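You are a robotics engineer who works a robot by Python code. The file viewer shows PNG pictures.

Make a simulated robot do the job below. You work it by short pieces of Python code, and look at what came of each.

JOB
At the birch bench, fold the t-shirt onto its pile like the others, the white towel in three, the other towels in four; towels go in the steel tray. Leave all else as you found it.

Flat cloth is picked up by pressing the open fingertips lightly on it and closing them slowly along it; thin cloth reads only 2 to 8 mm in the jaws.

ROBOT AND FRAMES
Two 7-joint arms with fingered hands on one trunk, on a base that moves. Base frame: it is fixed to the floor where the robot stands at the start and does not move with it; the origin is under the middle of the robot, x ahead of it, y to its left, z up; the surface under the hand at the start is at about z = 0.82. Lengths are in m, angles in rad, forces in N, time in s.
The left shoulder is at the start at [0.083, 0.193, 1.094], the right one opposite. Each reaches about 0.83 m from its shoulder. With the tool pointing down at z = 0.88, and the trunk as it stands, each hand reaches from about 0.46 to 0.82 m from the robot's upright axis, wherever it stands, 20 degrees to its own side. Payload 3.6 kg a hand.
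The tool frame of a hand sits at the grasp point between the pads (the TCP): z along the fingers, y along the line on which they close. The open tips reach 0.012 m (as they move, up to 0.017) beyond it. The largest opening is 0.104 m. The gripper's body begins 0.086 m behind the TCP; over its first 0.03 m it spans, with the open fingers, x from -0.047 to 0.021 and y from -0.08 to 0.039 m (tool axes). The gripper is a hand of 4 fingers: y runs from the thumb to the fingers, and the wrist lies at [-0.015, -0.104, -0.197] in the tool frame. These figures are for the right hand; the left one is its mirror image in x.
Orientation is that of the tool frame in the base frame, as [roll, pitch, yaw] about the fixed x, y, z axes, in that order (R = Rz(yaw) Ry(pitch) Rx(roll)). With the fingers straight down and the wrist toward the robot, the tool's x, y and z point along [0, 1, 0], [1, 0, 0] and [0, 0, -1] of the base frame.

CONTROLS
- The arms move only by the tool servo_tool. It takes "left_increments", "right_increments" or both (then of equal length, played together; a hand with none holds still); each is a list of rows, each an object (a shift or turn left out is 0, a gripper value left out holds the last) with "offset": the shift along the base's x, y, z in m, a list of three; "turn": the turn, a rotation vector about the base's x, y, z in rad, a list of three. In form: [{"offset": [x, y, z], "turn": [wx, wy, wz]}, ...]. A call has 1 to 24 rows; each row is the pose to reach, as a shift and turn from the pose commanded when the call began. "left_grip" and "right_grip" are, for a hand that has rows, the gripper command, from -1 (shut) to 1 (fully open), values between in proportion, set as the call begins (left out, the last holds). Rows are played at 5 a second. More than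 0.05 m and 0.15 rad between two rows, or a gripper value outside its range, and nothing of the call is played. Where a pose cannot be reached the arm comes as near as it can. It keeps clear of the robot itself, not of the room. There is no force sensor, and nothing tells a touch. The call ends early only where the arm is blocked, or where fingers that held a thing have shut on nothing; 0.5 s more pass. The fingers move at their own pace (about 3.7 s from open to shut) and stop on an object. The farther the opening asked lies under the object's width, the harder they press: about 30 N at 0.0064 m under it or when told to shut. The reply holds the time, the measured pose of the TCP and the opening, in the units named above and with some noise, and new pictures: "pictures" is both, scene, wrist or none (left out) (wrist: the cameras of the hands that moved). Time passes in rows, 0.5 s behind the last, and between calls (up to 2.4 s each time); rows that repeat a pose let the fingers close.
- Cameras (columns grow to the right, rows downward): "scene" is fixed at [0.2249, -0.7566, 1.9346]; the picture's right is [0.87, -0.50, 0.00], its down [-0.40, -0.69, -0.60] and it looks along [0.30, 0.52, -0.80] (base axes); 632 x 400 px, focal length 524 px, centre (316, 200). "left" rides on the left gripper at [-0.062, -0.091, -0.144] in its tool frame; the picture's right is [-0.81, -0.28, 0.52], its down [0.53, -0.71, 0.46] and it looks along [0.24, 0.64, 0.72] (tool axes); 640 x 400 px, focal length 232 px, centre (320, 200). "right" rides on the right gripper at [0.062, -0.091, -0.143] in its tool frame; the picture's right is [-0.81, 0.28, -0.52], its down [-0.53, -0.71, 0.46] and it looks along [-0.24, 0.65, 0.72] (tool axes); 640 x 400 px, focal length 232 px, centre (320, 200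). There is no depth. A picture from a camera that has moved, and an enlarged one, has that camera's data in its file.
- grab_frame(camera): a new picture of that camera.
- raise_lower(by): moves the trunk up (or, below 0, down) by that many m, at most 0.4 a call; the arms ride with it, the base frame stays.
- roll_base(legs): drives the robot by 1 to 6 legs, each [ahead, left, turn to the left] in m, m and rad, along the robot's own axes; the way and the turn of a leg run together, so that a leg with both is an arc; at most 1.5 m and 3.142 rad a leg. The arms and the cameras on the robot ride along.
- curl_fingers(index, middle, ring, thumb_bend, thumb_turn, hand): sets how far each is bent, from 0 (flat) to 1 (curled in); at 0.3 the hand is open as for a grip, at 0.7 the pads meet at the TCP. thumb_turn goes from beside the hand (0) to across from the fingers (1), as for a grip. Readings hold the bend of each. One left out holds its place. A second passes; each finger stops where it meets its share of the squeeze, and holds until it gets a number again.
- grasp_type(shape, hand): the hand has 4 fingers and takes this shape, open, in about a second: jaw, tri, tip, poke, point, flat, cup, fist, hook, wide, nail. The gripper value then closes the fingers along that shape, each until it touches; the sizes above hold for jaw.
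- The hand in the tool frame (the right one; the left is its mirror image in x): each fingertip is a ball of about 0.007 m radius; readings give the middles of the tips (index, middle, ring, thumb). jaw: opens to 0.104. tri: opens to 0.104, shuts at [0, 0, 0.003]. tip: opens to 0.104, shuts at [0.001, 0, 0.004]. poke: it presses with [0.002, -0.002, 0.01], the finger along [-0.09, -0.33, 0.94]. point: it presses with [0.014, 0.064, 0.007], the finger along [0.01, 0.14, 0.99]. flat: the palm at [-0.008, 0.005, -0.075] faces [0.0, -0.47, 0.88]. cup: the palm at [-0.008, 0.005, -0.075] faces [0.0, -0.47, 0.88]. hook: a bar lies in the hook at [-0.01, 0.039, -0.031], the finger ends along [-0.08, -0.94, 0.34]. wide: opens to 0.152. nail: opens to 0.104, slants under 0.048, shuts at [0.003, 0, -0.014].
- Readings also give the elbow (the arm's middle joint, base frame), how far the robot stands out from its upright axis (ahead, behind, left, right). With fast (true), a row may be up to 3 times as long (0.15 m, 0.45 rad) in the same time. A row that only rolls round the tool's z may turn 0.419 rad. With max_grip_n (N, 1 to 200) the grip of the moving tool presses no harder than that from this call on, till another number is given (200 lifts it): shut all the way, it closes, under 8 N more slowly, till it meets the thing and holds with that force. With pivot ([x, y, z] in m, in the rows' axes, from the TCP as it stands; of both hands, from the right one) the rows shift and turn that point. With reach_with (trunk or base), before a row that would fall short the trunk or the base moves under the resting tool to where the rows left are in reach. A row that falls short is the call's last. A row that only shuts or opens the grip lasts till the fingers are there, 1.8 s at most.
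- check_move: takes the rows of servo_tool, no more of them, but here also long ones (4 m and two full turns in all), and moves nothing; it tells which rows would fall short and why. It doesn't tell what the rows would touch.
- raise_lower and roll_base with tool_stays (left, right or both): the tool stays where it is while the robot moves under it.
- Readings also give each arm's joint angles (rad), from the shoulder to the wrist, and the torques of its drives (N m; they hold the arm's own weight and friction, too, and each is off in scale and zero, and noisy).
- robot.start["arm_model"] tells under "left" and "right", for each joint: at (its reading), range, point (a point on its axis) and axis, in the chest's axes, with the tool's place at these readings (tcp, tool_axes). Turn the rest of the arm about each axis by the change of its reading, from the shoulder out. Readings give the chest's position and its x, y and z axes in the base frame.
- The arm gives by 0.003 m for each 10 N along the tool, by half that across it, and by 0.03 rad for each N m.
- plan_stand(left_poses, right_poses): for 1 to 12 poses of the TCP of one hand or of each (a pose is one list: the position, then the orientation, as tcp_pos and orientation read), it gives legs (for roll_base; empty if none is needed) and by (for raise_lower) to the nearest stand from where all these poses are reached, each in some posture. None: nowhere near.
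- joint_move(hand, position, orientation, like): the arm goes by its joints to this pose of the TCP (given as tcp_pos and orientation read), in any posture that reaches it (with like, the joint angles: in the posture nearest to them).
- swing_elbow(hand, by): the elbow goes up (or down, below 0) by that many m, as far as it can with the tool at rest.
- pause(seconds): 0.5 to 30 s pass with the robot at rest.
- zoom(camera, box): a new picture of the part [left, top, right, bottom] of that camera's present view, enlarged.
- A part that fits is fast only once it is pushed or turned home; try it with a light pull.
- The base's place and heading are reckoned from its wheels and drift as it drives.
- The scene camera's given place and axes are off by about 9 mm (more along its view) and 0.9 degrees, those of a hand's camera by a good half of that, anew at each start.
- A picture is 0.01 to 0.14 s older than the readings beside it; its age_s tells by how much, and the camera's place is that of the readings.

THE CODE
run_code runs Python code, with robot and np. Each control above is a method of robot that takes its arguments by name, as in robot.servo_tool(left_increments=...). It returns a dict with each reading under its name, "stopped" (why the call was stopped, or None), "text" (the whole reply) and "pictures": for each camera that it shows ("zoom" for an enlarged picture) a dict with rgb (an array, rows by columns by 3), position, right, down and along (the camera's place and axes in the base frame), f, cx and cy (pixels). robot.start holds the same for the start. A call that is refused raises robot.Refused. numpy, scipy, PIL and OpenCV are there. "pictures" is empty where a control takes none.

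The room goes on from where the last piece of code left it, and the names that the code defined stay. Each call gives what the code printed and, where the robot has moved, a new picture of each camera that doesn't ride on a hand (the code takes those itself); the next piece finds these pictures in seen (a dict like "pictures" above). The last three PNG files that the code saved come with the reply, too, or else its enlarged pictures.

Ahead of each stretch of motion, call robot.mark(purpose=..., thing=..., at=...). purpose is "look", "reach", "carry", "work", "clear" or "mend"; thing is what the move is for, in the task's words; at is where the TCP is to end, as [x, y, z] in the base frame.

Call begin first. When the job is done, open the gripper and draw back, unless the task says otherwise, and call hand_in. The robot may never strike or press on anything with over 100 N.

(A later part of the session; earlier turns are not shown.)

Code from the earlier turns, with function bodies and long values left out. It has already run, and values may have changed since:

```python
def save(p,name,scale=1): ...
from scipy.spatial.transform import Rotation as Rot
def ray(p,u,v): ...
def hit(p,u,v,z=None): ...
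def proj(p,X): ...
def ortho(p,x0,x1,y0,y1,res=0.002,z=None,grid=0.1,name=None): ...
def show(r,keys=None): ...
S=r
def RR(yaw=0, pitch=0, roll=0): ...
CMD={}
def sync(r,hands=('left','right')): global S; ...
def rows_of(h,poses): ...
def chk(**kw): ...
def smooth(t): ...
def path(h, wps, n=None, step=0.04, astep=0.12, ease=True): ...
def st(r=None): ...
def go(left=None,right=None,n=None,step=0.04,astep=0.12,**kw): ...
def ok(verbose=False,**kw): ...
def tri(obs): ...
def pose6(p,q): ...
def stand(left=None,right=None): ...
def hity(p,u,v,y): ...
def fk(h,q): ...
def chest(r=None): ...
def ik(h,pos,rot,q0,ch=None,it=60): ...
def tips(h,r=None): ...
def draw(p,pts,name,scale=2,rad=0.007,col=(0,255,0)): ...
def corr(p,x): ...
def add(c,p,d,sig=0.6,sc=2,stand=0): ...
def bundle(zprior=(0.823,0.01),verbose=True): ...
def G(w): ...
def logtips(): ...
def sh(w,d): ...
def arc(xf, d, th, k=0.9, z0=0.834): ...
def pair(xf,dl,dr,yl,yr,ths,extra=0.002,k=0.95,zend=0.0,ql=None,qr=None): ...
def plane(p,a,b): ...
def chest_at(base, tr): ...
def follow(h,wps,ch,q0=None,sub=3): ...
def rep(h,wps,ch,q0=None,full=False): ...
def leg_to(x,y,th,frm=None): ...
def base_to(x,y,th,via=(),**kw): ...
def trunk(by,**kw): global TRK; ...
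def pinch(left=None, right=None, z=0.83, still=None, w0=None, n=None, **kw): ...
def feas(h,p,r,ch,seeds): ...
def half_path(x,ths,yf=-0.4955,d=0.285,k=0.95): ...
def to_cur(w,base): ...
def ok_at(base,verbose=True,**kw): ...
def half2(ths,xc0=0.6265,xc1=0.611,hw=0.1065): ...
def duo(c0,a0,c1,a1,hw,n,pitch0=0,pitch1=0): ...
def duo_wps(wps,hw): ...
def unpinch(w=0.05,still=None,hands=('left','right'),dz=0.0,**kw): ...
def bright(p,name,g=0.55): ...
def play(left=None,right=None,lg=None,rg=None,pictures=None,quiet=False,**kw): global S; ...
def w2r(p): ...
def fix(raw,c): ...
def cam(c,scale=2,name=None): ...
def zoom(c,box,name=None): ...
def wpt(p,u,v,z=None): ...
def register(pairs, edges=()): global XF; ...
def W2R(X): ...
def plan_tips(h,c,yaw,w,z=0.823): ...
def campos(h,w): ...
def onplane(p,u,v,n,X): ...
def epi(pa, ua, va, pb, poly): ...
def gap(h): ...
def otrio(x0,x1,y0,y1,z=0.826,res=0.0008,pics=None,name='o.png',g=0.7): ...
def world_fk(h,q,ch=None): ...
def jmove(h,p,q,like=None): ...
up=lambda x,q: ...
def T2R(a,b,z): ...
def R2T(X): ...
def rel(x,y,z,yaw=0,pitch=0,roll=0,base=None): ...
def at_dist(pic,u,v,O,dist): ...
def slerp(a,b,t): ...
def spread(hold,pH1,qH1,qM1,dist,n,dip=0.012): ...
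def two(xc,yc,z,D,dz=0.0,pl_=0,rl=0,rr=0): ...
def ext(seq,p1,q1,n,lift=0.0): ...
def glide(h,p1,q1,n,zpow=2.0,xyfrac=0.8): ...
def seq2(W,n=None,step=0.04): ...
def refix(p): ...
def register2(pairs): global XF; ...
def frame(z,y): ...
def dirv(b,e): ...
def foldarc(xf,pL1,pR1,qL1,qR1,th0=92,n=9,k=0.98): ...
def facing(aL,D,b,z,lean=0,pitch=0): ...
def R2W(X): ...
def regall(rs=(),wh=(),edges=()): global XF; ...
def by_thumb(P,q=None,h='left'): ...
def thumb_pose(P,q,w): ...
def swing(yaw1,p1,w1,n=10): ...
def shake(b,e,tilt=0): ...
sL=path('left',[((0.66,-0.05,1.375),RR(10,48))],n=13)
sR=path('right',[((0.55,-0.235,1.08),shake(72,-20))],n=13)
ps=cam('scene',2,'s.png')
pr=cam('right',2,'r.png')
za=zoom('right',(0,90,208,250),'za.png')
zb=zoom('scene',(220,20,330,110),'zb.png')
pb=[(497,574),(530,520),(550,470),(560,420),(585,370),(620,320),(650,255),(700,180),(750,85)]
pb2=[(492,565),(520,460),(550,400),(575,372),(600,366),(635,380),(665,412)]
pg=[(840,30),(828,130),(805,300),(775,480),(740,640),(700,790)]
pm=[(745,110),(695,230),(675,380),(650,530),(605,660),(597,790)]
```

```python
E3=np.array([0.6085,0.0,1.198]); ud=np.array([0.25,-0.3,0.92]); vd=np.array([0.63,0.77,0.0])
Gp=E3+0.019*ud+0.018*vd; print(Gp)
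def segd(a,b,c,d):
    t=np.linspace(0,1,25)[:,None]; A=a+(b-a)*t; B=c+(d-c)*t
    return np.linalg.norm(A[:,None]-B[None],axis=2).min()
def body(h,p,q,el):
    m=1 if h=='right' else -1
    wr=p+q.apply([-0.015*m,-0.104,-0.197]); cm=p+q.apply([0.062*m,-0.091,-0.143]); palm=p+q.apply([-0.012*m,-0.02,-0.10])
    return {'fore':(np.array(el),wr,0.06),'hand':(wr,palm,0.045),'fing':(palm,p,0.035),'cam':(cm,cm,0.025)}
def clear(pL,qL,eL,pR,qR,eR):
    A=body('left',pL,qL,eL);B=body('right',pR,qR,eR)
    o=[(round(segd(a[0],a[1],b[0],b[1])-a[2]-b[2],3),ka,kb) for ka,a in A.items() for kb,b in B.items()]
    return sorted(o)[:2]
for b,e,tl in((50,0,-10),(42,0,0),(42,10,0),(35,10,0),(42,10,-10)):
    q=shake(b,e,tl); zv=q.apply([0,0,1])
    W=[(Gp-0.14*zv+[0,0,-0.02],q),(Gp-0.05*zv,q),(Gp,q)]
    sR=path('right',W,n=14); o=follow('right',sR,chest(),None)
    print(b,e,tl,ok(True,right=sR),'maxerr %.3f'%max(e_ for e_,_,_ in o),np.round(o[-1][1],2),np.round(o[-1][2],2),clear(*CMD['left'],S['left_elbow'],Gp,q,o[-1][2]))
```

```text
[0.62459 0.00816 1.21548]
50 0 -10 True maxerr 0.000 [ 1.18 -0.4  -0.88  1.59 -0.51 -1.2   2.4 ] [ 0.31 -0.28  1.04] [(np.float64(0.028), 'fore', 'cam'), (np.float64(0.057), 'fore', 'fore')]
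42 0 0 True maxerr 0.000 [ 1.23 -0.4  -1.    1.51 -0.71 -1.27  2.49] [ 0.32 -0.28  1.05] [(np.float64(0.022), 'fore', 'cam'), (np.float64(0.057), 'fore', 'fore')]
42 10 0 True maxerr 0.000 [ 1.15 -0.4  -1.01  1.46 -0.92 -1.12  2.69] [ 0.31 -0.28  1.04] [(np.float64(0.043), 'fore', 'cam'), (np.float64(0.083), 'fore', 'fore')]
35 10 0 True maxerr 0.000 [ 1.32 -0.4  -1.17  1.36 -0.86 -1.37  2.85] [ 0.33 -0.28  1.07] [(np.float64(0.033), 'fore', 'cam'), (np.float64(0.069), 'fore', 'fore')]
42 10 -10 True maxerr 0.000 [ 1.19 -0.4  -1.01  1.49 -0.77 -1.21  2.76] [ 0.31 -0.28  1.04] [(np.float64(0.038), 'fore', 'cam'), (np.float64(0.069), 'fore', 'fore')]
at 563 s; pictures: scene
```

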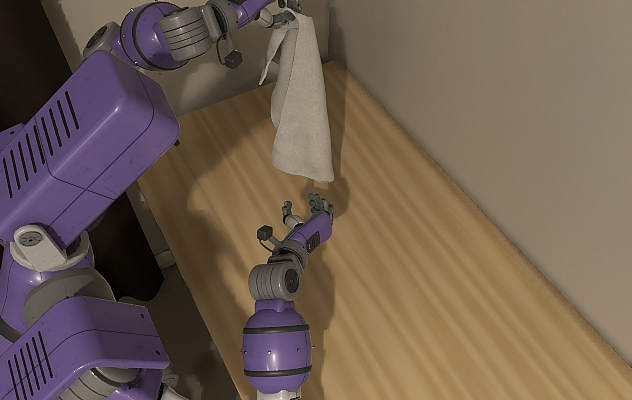

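```python
print('E2',tri([(ps,547/2,322/2),(pr,487/2,592/2)]))
qg=shake(45,6,-6); zv=qg.apply([0,0,1])
W=[((0.535,-0.13,1.16),shake(55,-2,-3)),(Gp-0.09*zv+[0,0,-0.004],qg),(Gp-0.05*zv,qg)]
sR=path('right',W,n=10); print(ok(True,right=sR)); print(rep('right',sR,chest(),full=True))
robot.mark(purpose='reach',thing='white towel',at=[float(x) for x in Gp])
r=play(right=sR,rg=G(0.03))
za=zoom('right',(190,130,450,330),'za.png'); zb=zoom('scene',(210,40,320,130),'zb.png'); bright(za,'za.png',0.7);bright(zb,'zb.png',0.7)
print(proj(za,E3)[0]*2,proj(zb,E3)[0]*2)
```

```text
E2 (array([ 0.6027, -0.0407,  0.9942]), [array([-0.4, -0. ]), array([ 0.5, -0.6])])
True
    [ 0.55 -0.22  1.1 ] 0.000 [ 0.92  0.57 -0.74  2.28  0.27 -0.93  1.96] [ 0.24 -0.57  1.  ]
    [ 0.54 -0.2   1.11] 0.000 [ 0.9   0.45 -0.74  2.31  0.12 -1.02  2.02] [ 0.24 -0.54  0.98]
    [ 0.54 -0.18  1.13] 0.000 [ 0.88  0.33 -0.77  2.32 -0.02 -1.09  2.06] [ 0.24 -0.5   0.97]
    [ 0.54 -0.16  1.14] 0.000 [ 0.86  0.21 -0.8   2.31 -0.17 -1.14  2.1 ] [ 0.25 -0.46  0.96]
    [ 0.54 -0.14  1.16] 0.000 [ 0.84  0.09 -0.85  2.29 -0.32 -1.19  2.14] [ 0.24 -0.43  0.95]
    [ 0.54 -0.11  1.17] 0.000 [ 0.84 -0.02 -0.89  2.22 -0.46 -1.2   2.18] [ 0.25 -0.39  0.95]
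    [ 0.55 -0.09  1.18] 0.000 [ 0.86 -0.13 -0.92  2.12 -0.59 -1.2   2.24] [ 0.25 -0.35  0.96]
    [ 0.56 -0.07  1.2 ] 0.000 [ 0.87 -0.24 -0.94  2.01 -0.71 -1.2   2.31] [ 0.25 -0.32  0.97]
    [ 0.57 -0.05  1.2 ] 0.000 [ 0.91 -0.32 -0.94  1.9  -0.77 -1.19  2.37] [ 0.26 -0.3   0.98]
    [ 0.59 -0.03  1.21] 0.000 [ 0.96 -0.37 -0.92  1.78 -0.78 -1.15  2.4 ] [ 0.27 -0.28  1.  ]
ok ok ok ok ok ok ok ok ok ok
left [0.6603, -0.0495, 1.3748] err mm [ 0.3  0.5 -0.2] ang 0.005 w 0.0067 elbow [0.378, 0.163, 1.274]
right [0.5898, -0.0269, 1.2105] err mm [0.4 0.1 0.2] ang 0.004 w 0.0278 elbow [0.344, -0.343, 1.049]
t 565.3 base [0.0581, -0.204, -0.093] chest [0.0925, -0.2101, 1.2337]
[611.17654826 520.11148668] [585.30655603 395.52111738]
at 566 s; pictures: scene, za.png, zb.png
```

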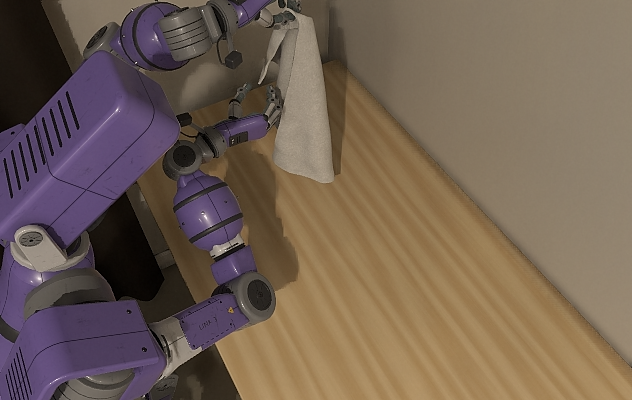

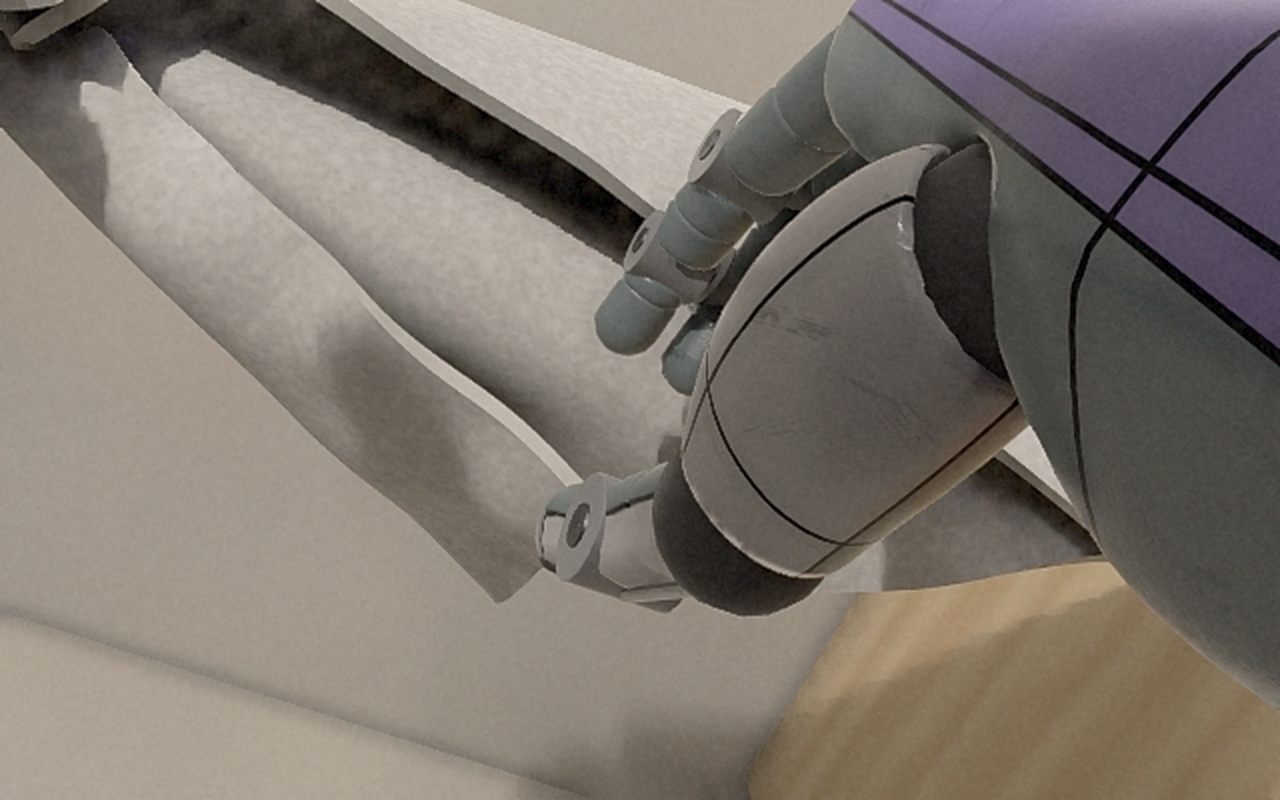

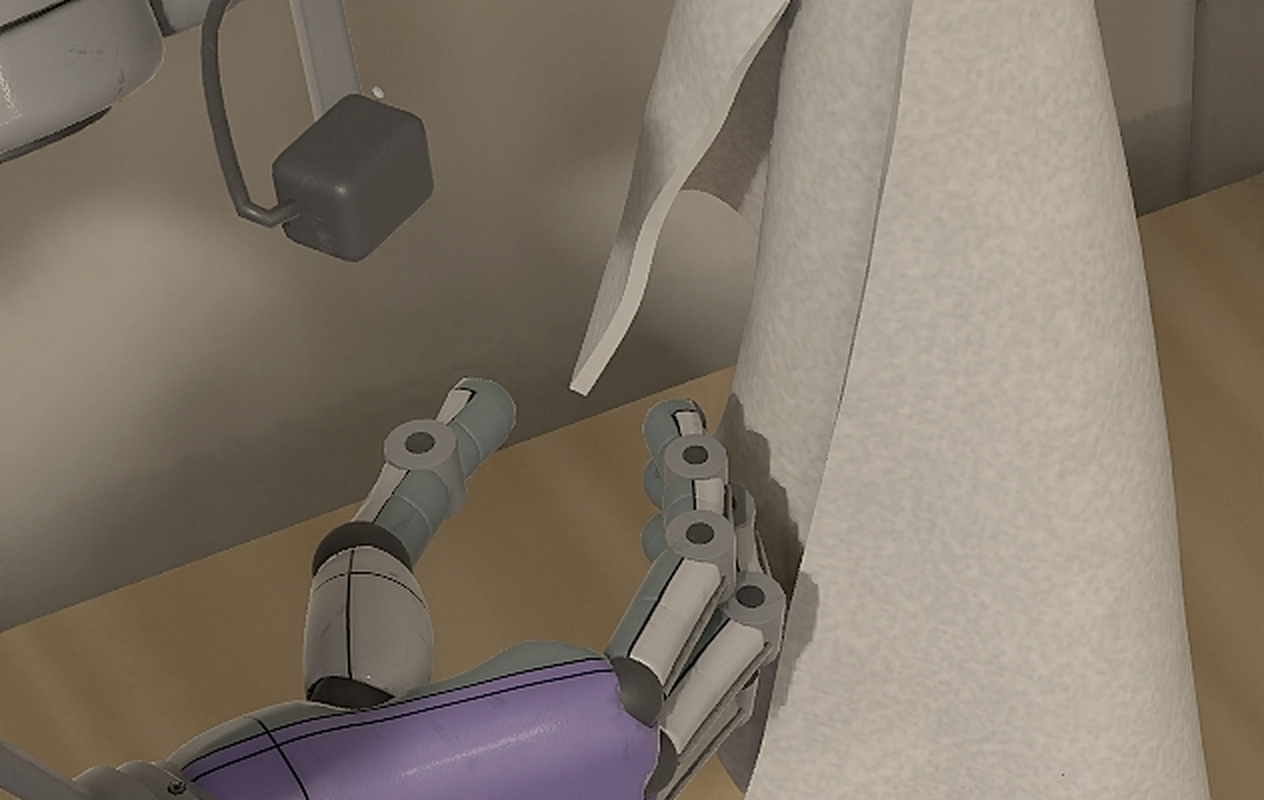

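```python
pb=[(580,390),(612,335),(632,290),(645,235),(668,190),(702,140),(735,70)]
for u,v in [(570,470),(520,428),(470,392),(420,355),(370,305)]:
    X,d=epi(za,u,v,zb,pb); print(X,d,qg.inv().apply(X-Gp).round(4))
print(qg.inv().apply(E3-Gp).round(4))
pb2=[(575,380),(602,280),(632,222),(660,195),(690,190),(720,200),(750,230)]
for u,v in [(538,570),(500,602)]:
    X,d=epi(za,u,v,zb,pb2); print(X,d,qg.inv().apply(X-Gp).round(4))
```

```text
[ 0.6069 -0.0074  1.2115] 0.2 [-0.0016 -0.0013 -0.0238]
[ 0.6135 -0.0095  1.2236] 0.2 [ 0.0106  0.0036 -0.0194]
[ 0.6185 -0.0111  1.2358] 0.4 [ 0.0229  0.007  -0.0157]
[ 0.6204 -0.0138  1.2486] 0.4 [ 0.036   0.0089 -0.0149]
[ 0.6245 -0.0184  1.2623] 0.1 [ 0.0502  0.0136 -0.0138]
[-0.0161 -0.004  -0.0189]
[0.6819 0.0502 1.1868] 0.6 [-0.0345  0.0145  0.0669]
[0.6635 0.0542 1.1977] 0.3 [-0.0244 -0.0025  0.0579]
at 566 s; pictures: none, as the robot has not moved
```

```python
G2=Gp-0.004*zv-0.001*qg.apply([0,1,0])
sR=path('right',[(G2,qg)],n=3); print(ok(True,right=sR))
r=play(right=sR)
r=play(right=[(G2,qg)]*6,rg=-1,max_grip_n=15)
print(gap('right'),gap('left'),r['right_joint angles'])
za=zoom('right',(210,150,430,320),'za.png'); zb=zoom('scene',(210,30,320,120),'zb.png'); bright(za,'za.png',0.7);bright(zb,'zb.png',0.7)
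```

```text
True
left [0.6603, -0.0497, 1.3746] err mm [ 0.3  0.3 -0.4] ang 0.005 w 0.0067 elbow [0.378, 0.164, 1.274]
right [0.6212, 0.0066, 1.2145] err mm [ 0.1  0.6 -0.7] ang 0.002 w 0.0278 elbow [0.372, -0.331, 1.103]
t 567.3 base [0.0581, -0.204, -0.093] chest [0.0924, -0.2101, 1.2339]
left [0.66, -0.0496, 1.375] err mm [0.  0.4 0. ] ang 0.005 w 0.0065 elbow [0.377, 0.164, 1.274]
right [0.621, 0.0062, 1.2151] err mm [-0.1  0.2 -0.1] ang 0.004 w 0.0 elbow [0.372, -0.331, 1.103]
t 570.0 base [0.0581, -0.204, -0.093] chest [0.0922, -0.2102, 1.234]
[0.0133 0.0129 0.008  0.0082] [0.0182 0.0216 0.0178 0.0163] [1.508, -0.227, -1.274, 1.553, -0.44, -1.395, 2.927]
at 571 s; pictures: scene, za.png, zb.png
```

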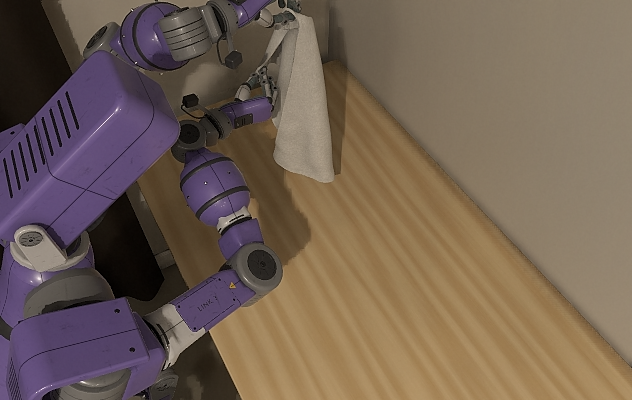

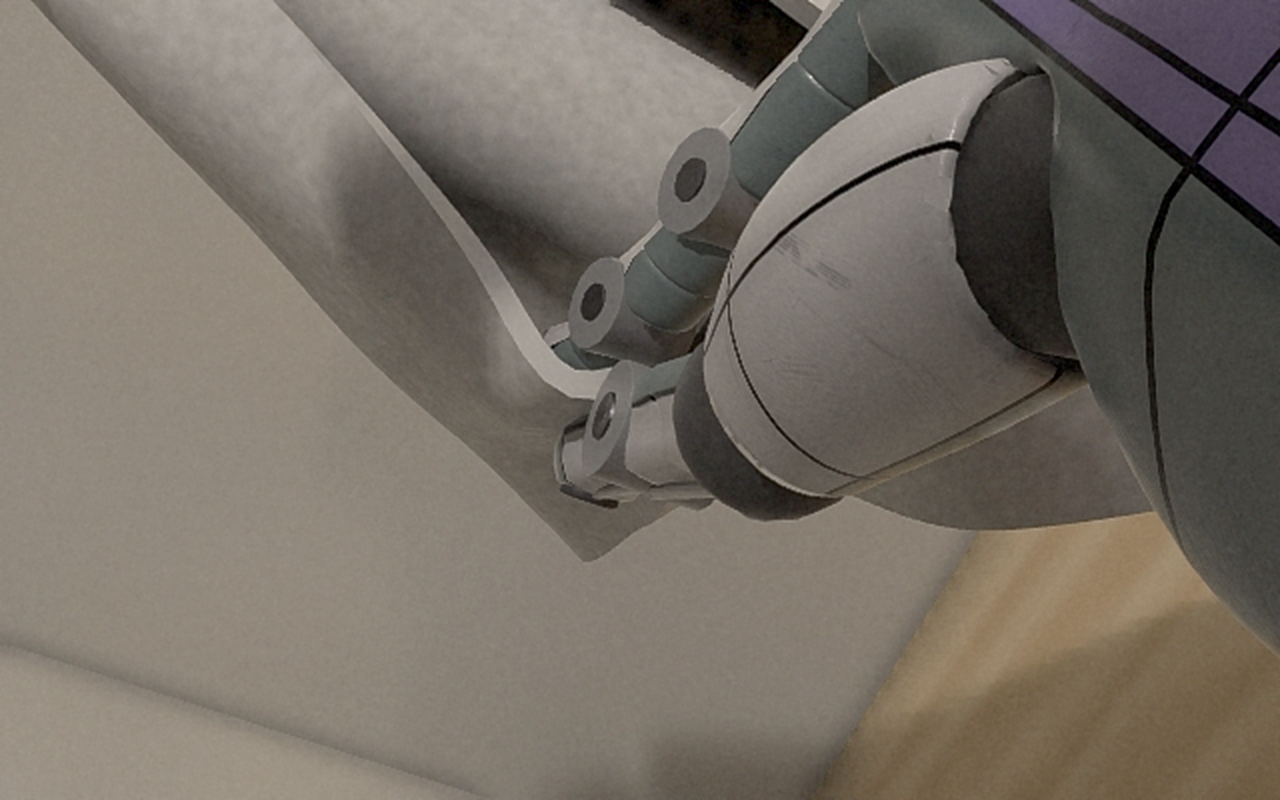

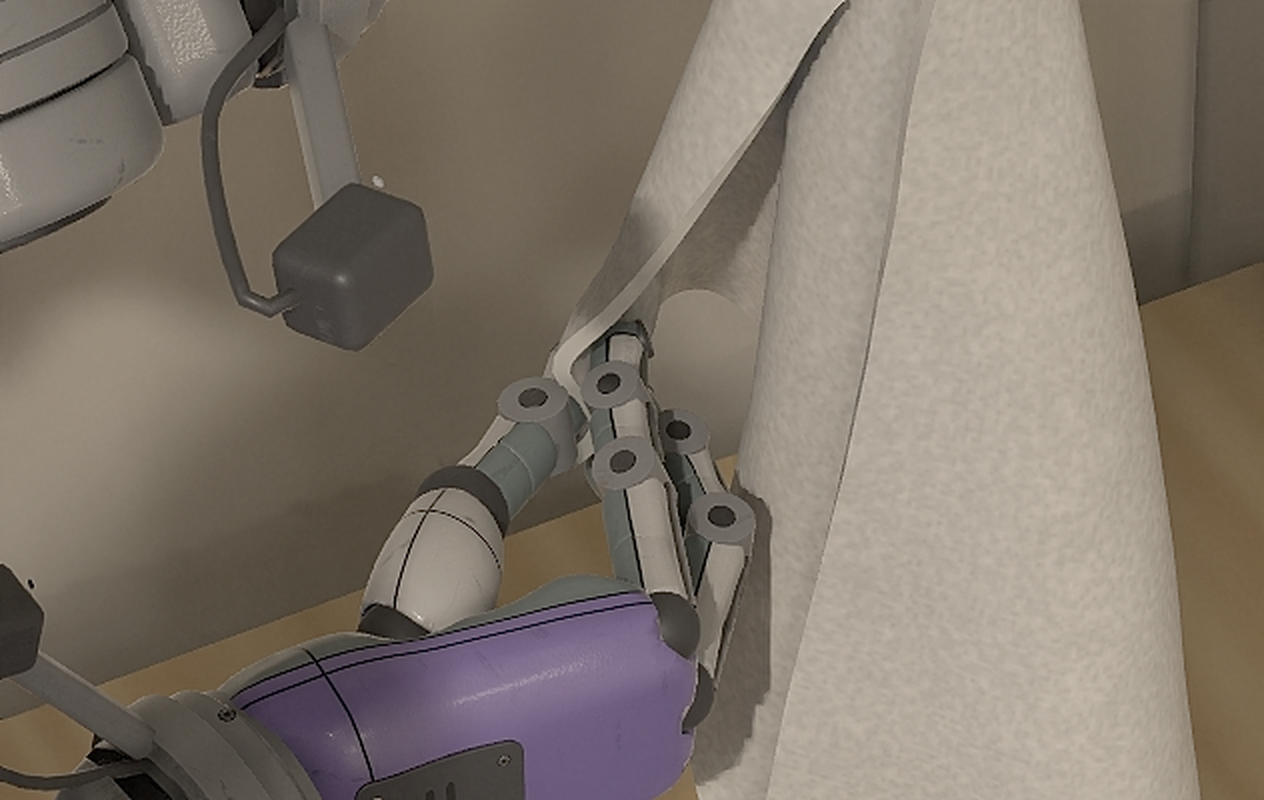

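```python
def both(W,n):
    # W: list of (t,(pL,qL),(pR,qR))
    ts=[0]+[w[0] for w in W]; PL=[CMD['left']]+[w[1] for w in W]; PR=[CMD['right']]+[w[2] for w in W]
    from scipy.interpolate import PchipInterpolator as PI
    from scipy.spatial.transform import Slerp
    out=[]
    for Pz in (PL,PR):
        f=PI(ts,np.array([np.array(p,float) for p,q in Pz])); sl=Slerp(ts,Rot.concatenate([q for p,q in Pz]))
        out.append([(f(ts[-1]*k/n),sl(ts[-1]*k/n)) for k in range(1,n+1)])
    return out
def chk(sL,sR,ev=2):
    oL=follow('left',sL,chest(),None);oR=follow('right',sR,chest(),None)
    for k in list(range(ev-1,len(sL),ev)):
        c=clear(*sL[k],oL[k][2],*sR[k],oR[k][2])[0]
        print(k,sL[k][0].round(3),sR[k][0].round(3),'d %.3f'%np.linalg.norm(sL[k][0]-sR[k][0]),'err %.3f %.3f'%(oL[k][0],oR[k][0]),float(c[0]),c[1],c[2],np.round(oL[k][1][4:],1),np.round(oR[k][1][4:],1))
    print('ok',ok(True,left=sL,right=sR))
W=[(0.3,((0.66,-0.02,1.37),RR(-12,48)),((0.60,-0.085,1.235),slerp(qg,RR(15,50),0.35))),
   (0.62,((0.655,-0.02,1.335),RR(-35,50)),((0.605,-0.17,1.285),slerp(qg,RR(15,50),0.75))),
   (1.0,((0.64,-0.07,1.265),RR(-55,55)),((0.62,-0.20,1.385),RR(10,48)))]
sL,sR=both(W,16); chk(sL,sR)
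```

```text
1 [ 0.66  -0.032  1.374] [ 0.608 -0.033  1.221] d 0.162 err 0.000 0.000 0.063 fore cam [ 0.6 -1.4  1. ] [-0.3 -1.5  2.7]
3 [ 0.66  -0.021  1.371] [ 0.601 -0.071  1.23 ] d 0.161 err 0.000 0.000 0.078 cam cam [ 0.8 -1.2  0.8] [-0.2 -1.5  2.5]
5 [ 0.66  -0.02   1.366] [ 0.6   -0.108  1.243] d 0.162 err 0.000 0.000 0.09 cam cam [ 1.  -1.   0.7] [-0.1 -1.5  2.3]
7 [ 0.658 -0.02   1.352] [ 0.602 -0.145  1.263] d 0.163 err 0.000 0.000 0.093 fing fing [ 1.2 -0.8  0.5] [ 0.1 -1.4  2. ]
9 [ 0.655 -0.02   1.334] [ 0.605 -0.171  1.286] d 0.166 err 0.000 0.000 0.096 fing fing [ 1.5 -0.6  0.1] [ 0.3 -1.4  1.8]
11 [ 0.651 -0.028  1.315] [ 0.609 -0.185  1.314] d 0.163 err 0.000 0.000 0.093 fing fing [ 1.8 -0.5 -0.2] [ 0.4 -1.3  1.6]
13 [ 0.646 -0.046  1.292] [ 0.614 -0.196  1.347] d 0.163 err 0.000 0.000 0.093 fing fing [ 2.  -0.5 -0.4] [ 0.5 -1.3  1.5]
15 [ 0.64  -0.07   1.265] [ 0.62  -0.2    1.385] d 0.178 err 0.000 0.000 0.108 fing fing [ 2.2 -0.5 -0.7] [ 0.7 -1.3  1.3]
ok True
at 574 s; pictures: scene
```

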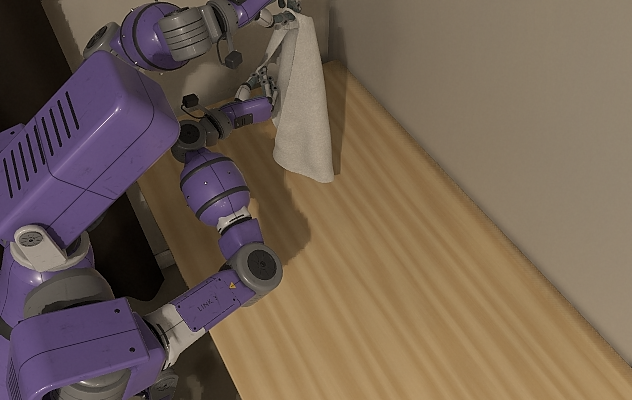

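```python
W[-1]=(1.0,((0.64,-0.08,1.272),RR(-55,55)),((0.62,-0.20,1.385),RR(5,48)))
sL,sR=both(W,16); print(ok(True,left=sL,right=sR))
robot.mark(purpose='carry',thing='white towel',at=[0.62,-0.20,1.385])
r=play(left=sL,right=sR)
print(gap('right'),gap('left'))
ps=cam('scene',2,'s.png'); pl=cam('left',2,'l.png'); pr=cam('right',2,'r.png')
```

```text
True
left [0.64, -0.0792, 1.2755] err mm [-0.   0.8  3.5] ang 0.011 w 0.0027 elbow [0.297, 0.239, 1.175]
right [0.6194, -0.1992, 1.382] err mm [-0.6  0.8 -3. ] ang 0.011 w 0.0 elbow [0.355, -0.509, 1.364]
t 578.8 base [0.0581, -0.204, -0.093] chest [0.0921, -0.2103, 1.234]
[0.0128 0.0126 0.009  0.0091] [0.0156 0.018  0.0151 0.0061]
at 581 s; pictures: scene, s.png, l.png, r.png
```

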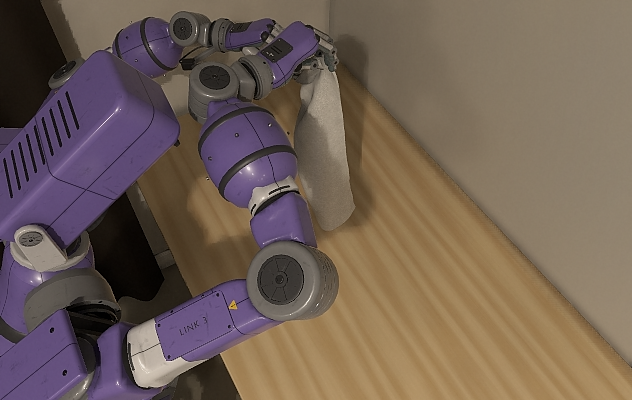

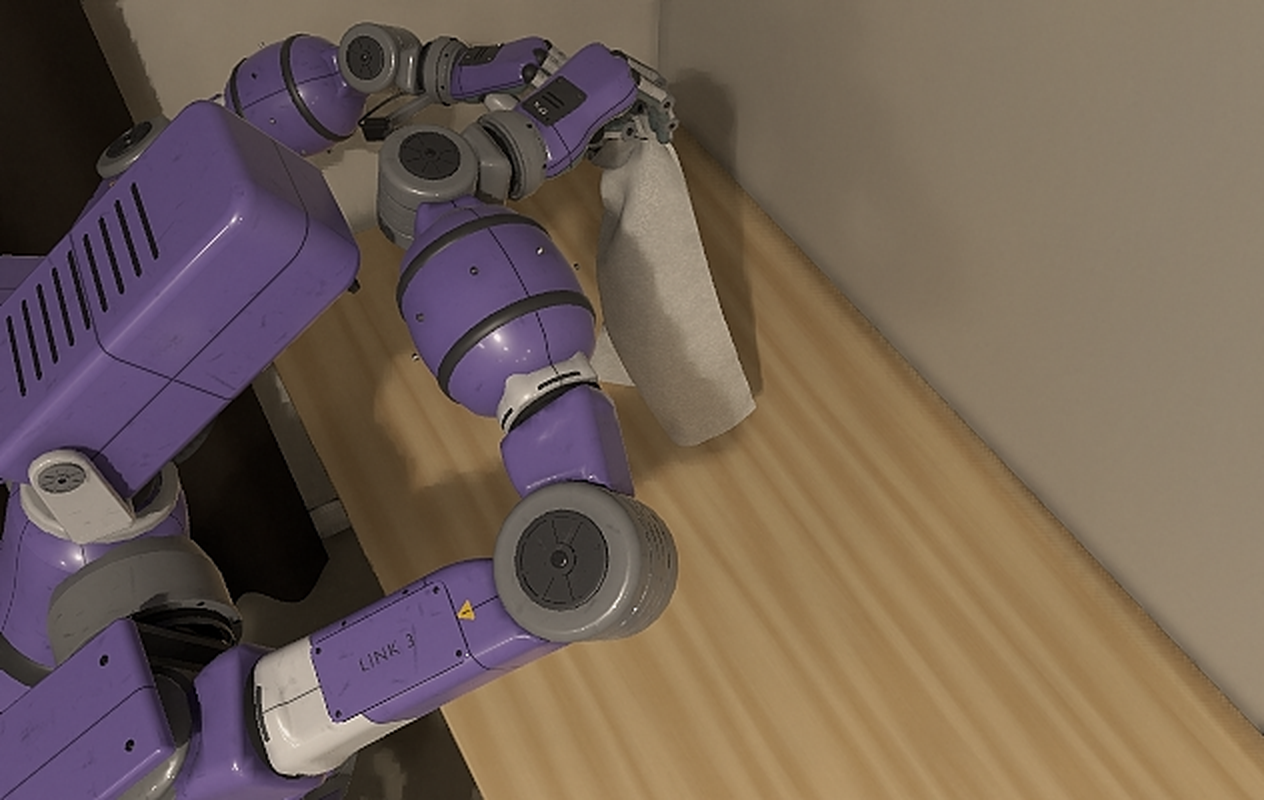

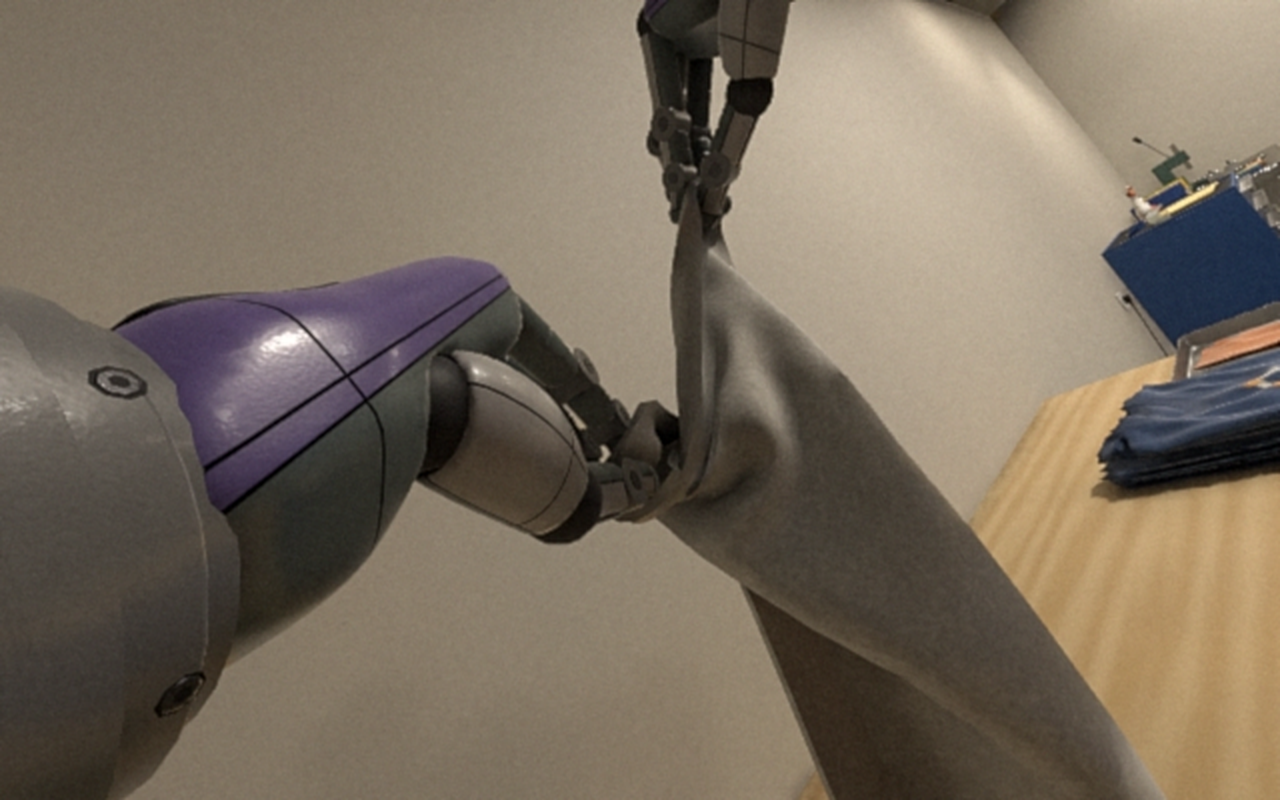

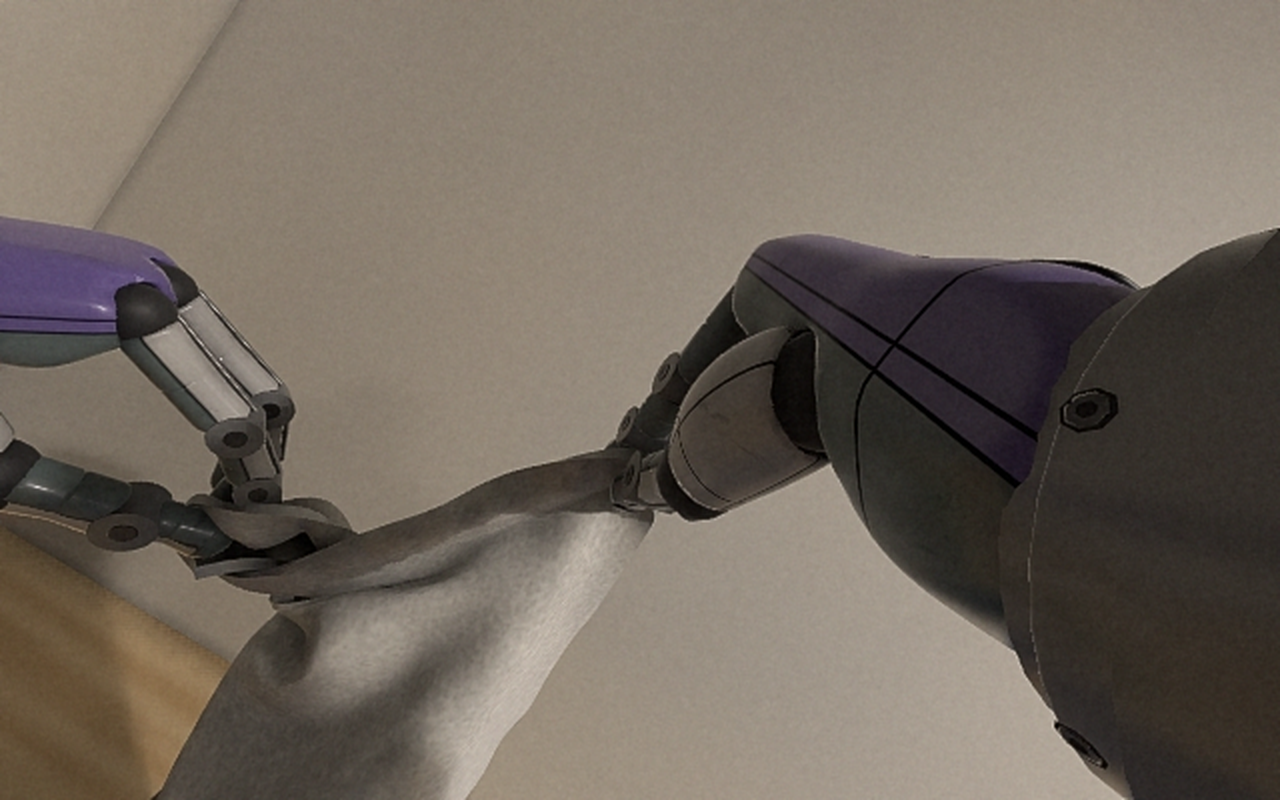

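```python
def shakeL(b,e,tilt=0): return frame(dirv(b,e),dirv(b+90,tilt))
p0,q0=CMD['left']; zv=q0.apply([0,0,1])
p1=p0+np.array([0,-0.008,0.007])
sL=[(p1,q0)]*4
tmp=CMD['left']; CMD['left']=(p1,q0)
sL+=path('left',[(p1-0.045*zv+[0,0.01,-0.005],slerp(q0,shakeL(-45,-15),0.15)),((0.545,0.0,1.17),shakeL(-45,-15))],n=13); CMD['left']=tmp
sR=[CMD['right']]*len(sL); chk(sL,sR,2)
```

```text
1 [ 0.64  -0.088  1.279] [ 0.62  -0.2    1.385] d 0.155 err 0.000 0.000 0.085 fing fing [ 2.1 -0.5 -0.6] [ 0.6 -1.4  1.3]
3 [ 0.64  -0.088  1.279] [ 0.62  -0.2    1.385] d 0.155 err 0.000 0.000 0.085 fing fing [ 2.1 -0.5 -0.6] [ 0.6 -1.4  1.3]
5 [ 0.619 -0.048  1.299] [ 0.62  -0.2    1.385] d 0.175 err 0.000 0.000 0.105 fing fing [ 2.1 -0.4 -0.3] [ 0.6 -1.4  1.3]
7 [ 0.605 -0.039  1.276] [ 0.62  -0.2    1.385] d 0.195 err 0.000 0.000 0.125 fing fing [ 1.5 -0.1  0.6] [ 0.6 -1.4  1.3]
9 [ 0.592 -0.03   1.252] [ 0.62  -0.2    1.385] d 0.217 err 0.000 0.000 0.147 fing fing [ 0.2 -0.2  2.1] [ 0.6 -1.4  1.3]
11 [ 0.578 -0.022  1.229] [ 0.62  -0.2    1.385] d 0.241 err 0.000 0.000 0.169 cam cam [-0.2 -0.4  2.7] [ 0.6 -1.4  1.3]
13 [ 0.565 -0.013  1.205] [ 0.62  -0.2    1.385] d 0.265 err 0.000 0.000 0.174 cam cam [-0.1 -0.6  2.9] [ 0.6 -1.4  1.3]
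15 [ 0.552 -0.004  1.182] [ 0.62  -0.2    1.385] d 0.290 err 0.008 0.000 0.18 cam cam [ 0.  -0.8  3. ] [ 0.6 -1.4  1.3]
left hand would fall short: row 16, 17 (row 16: joint 4 at its end (1 is at the shoulder); short by 0.011 m and 0.105 rad; the last pose is in reach with the trunk moved by 0.05 m; with reach_with the robot looks for a place from which the rows are in reach)
ok False
at 583 s; pictures: scene
```

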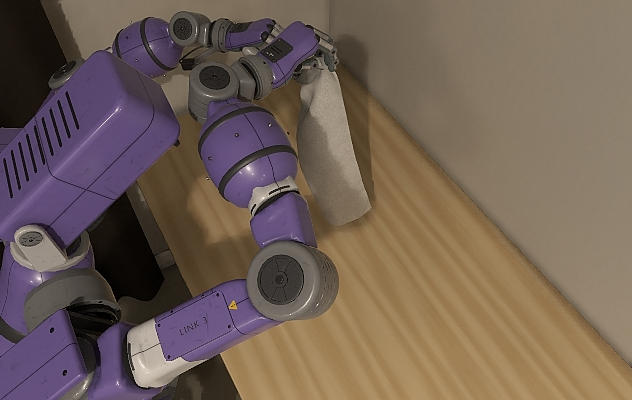

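```python
pR,qR=CMD['right']
sL0=[(p1,q0)]*4; sR0=[(pR,qR)]*4
tmp=CMD['left']; CMD['left']=(p1,q0)
qn=shakeL(-50,-22,25)
W=[(0.3,(p1-0.04*zv+[0,0.005,-0.012],slerp(q0,qn,0.15)),(pR+[0.006,-0.012,0.001],qR)),(1.0,((0.585,-0.085,1.20),qn),((0.67,-0.29,1.39),RR(-8,50)))]
sL,sR=both(W,12); CMD['left']=tmp
sL=sL0+sL; sR=sR0+sR; chk(sL,sR,2)
```

```text
1 [ 0.64  -0.088  1.279] [ 0.62  -0.2    1.385] d 0.155 err 0.000 0.000 0.085 fing fing [ 2.1 -0.5 -0.6] [ 0.6 -1.4  1.3]
3 [ 0.64  -0.088  1.279] [ 0.62  -0.2    1.385] d 0.155 err 0.000 0.000 0.085 fing fing [ 2.1 -0.5 -0.6] [ 0.6 -1.4  1.3]
5 [ 0.629 -0.064  1.288] [ 0.623 -0.205  1.386] d 0.171 err 0.000 0.000 0.101 fing fing [ 2.1 -0.5 -0.5] [ 0.6 -1.4  1.3]
7 [ 0.619 -0.056  1.29 ] [ 0.627 -0.214  1.386] d 0.185 err 0.000 0.000 0.115 fing fing [ 2.1 -0.3 -0.3] [ 0.6 -1.4  1.3]
9 [ 0.61  -0.057  1.282] [ 0.634 -0.227  1.387] d 0.201 err 0.000 0.000 0.131 fing fing [ 1.3 -0.2  0.8] [ 0.6 -1.4  1.3]
11 [ 0.601 -0.06   1.264] [ 0.643 -0.244  1.388] d 0.225 err 0.000 0.000 0.155 fing fing [ 0.6 -0.4  1.6] [ 0.6 -1.4  1.3]
13 [ 0.593 -0.069  1.236] [ 0.656 -0.265  1.389] d 0.256 err 0.000 0.000 0.16 cam cam [ 0.3 -0.6  2. ] [ 0.6 -1.4  1.3]
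15 [ 0.585 -0.085  1.2  ] [ 0.67 -0.29  1.39] d 0.292 err 0.000 0.000 0.171 cam cam [ 0.2 -0.9  2.2] [ 0.5 -1.4  1.3]
ok True
at 585 s; pictures: scene
```

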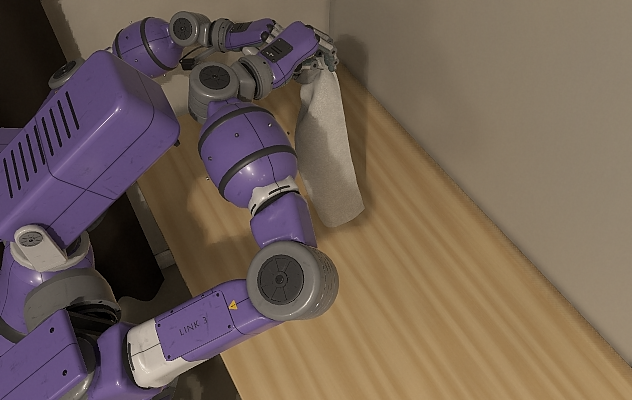

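```python
robot.mark(purpose='clear',thing='white towel',at=[0.585,-0.085,1.20])
r=play(left=sL,right=sR,lg=G(0.04))
print(gap('right'),r['left_joint angles'])
ps=cam('scene',2,'s.png'); pl=cam('left',2,'l.png'); pr=cam('right',2,'r.png')
```

```text
left [0.5852, -0.0842, 1.2001] err mm [0.2 0.8 0.1] ang 0.007 w 0.04 elbow [0.249, 0.258, 1.148]
right [0.67, -0.2905, 1.39] err mm [-0.  -0.5  0. ] ang 0.004 w 0.0 elbow [0.348, -0.533, 1.355]
t 588.7 base [0.0581, -0.204, -0.093] chest [0.0926, -0.2104, 1.2333]
[0.0128 0.0126 0.009  0.0091] [1.091, 1.229, -0.618, 2.452, 0.213, -0.944, 2.206]
at 590 s; pictures: scene, s.png, l.png, r.png
```

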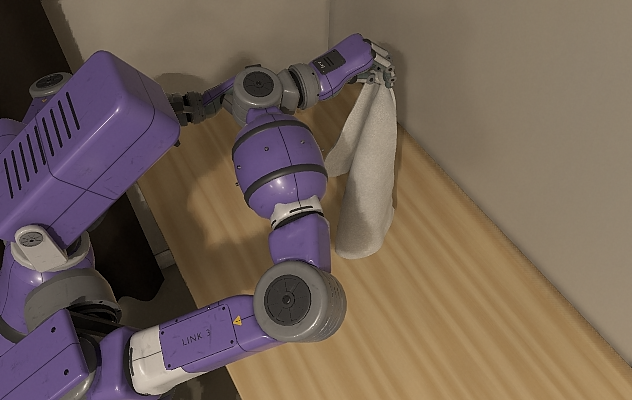

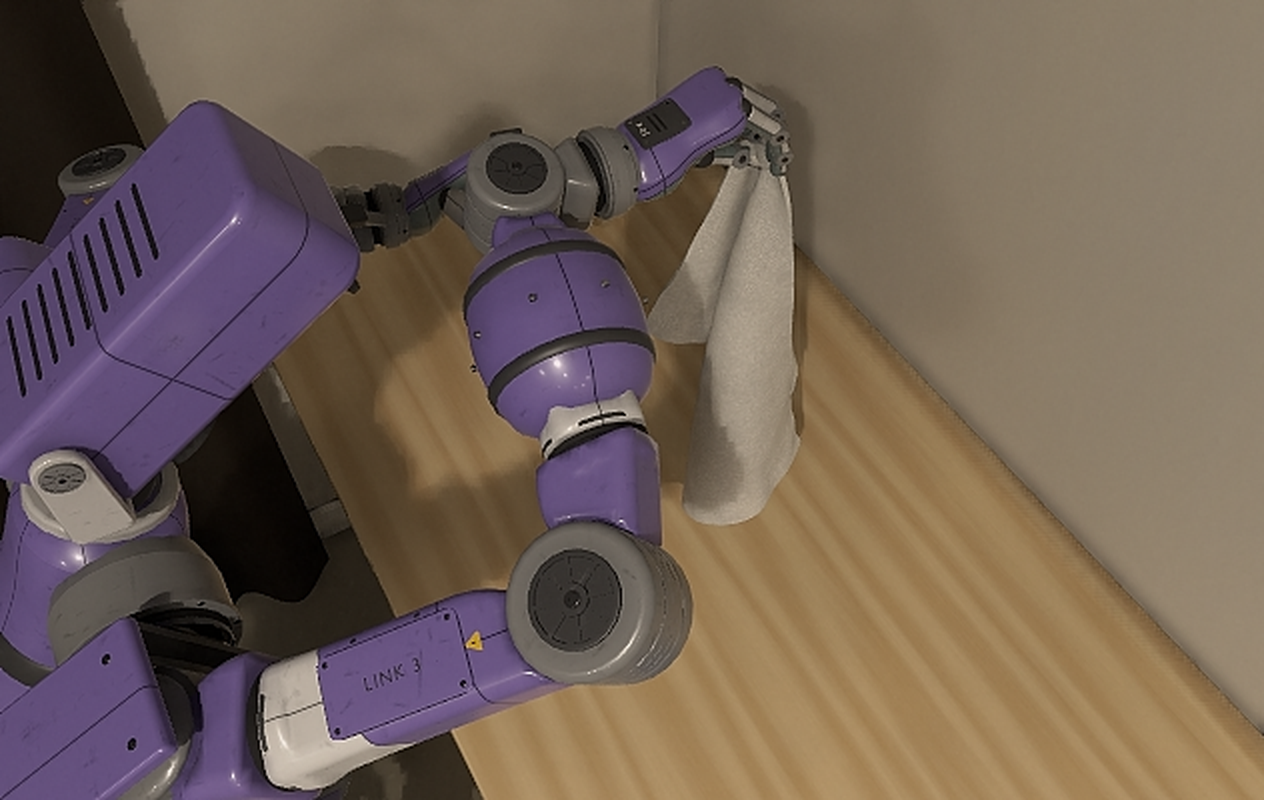

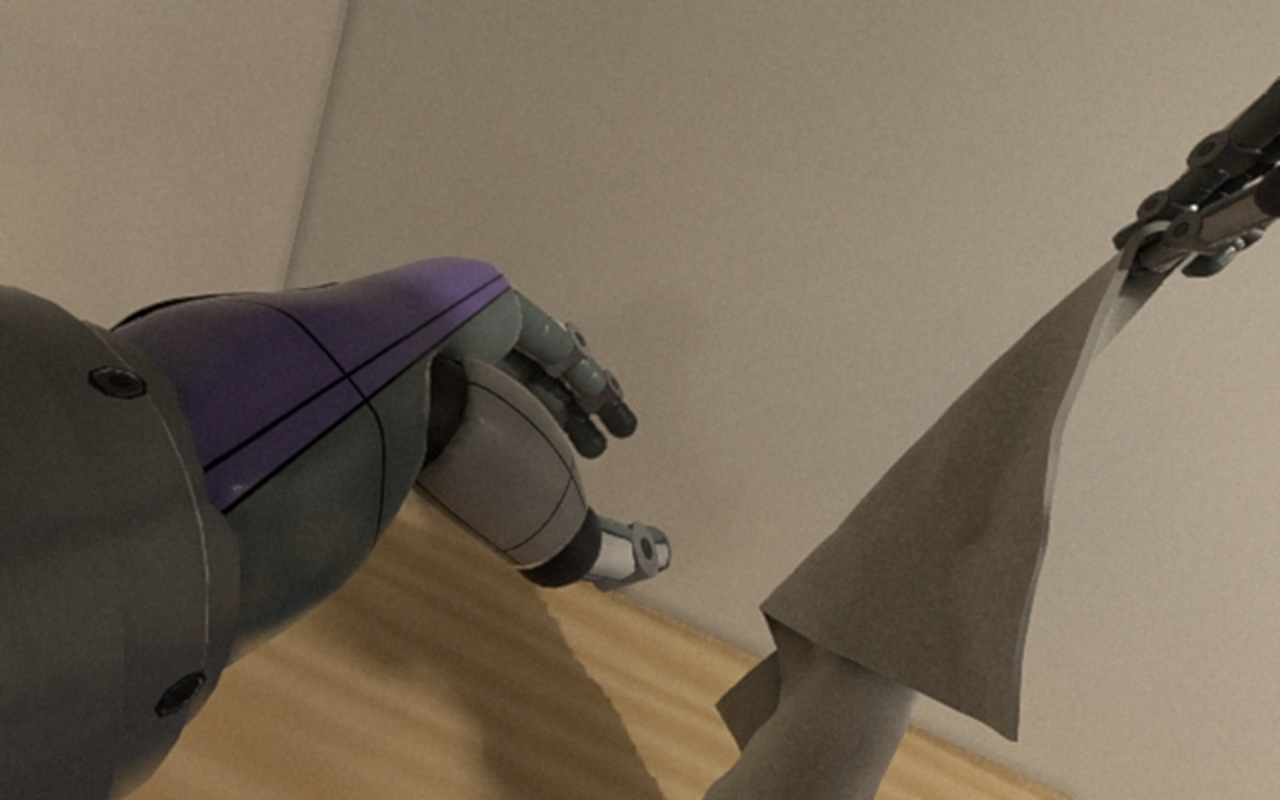

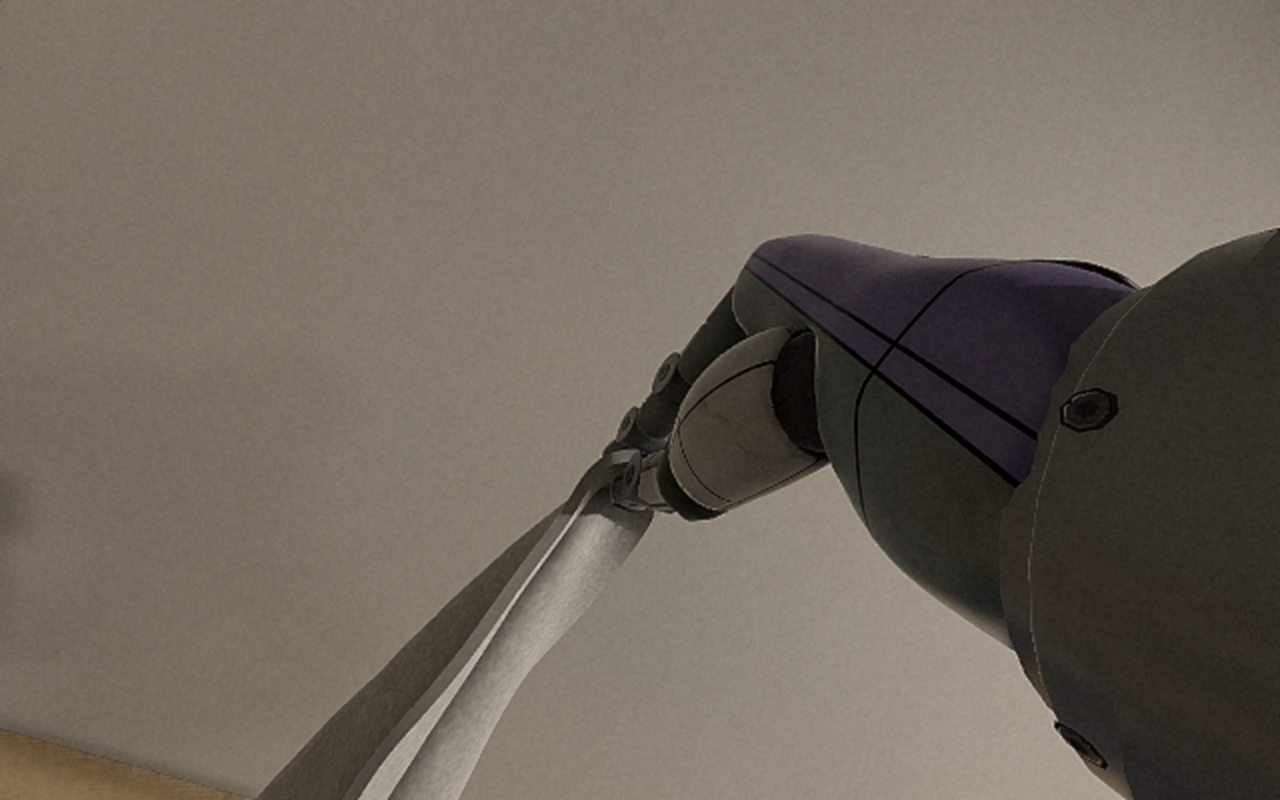

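```python
za=zoom('left',(330,100,640,400),'za.png'); zb=zoom('scene',(290,70,430,190),'zb.png'); zc=zoom('right',(80,210,380,400),'zc.png')
bright(za,'za.png',0.6);bright(zb,'zb.png',0.7);bright(zc,'zc.png',0.6); print(S['time_s'])
```

```text
588.7
at 594 s; pictures: za.png, zb.png, zc.png
```

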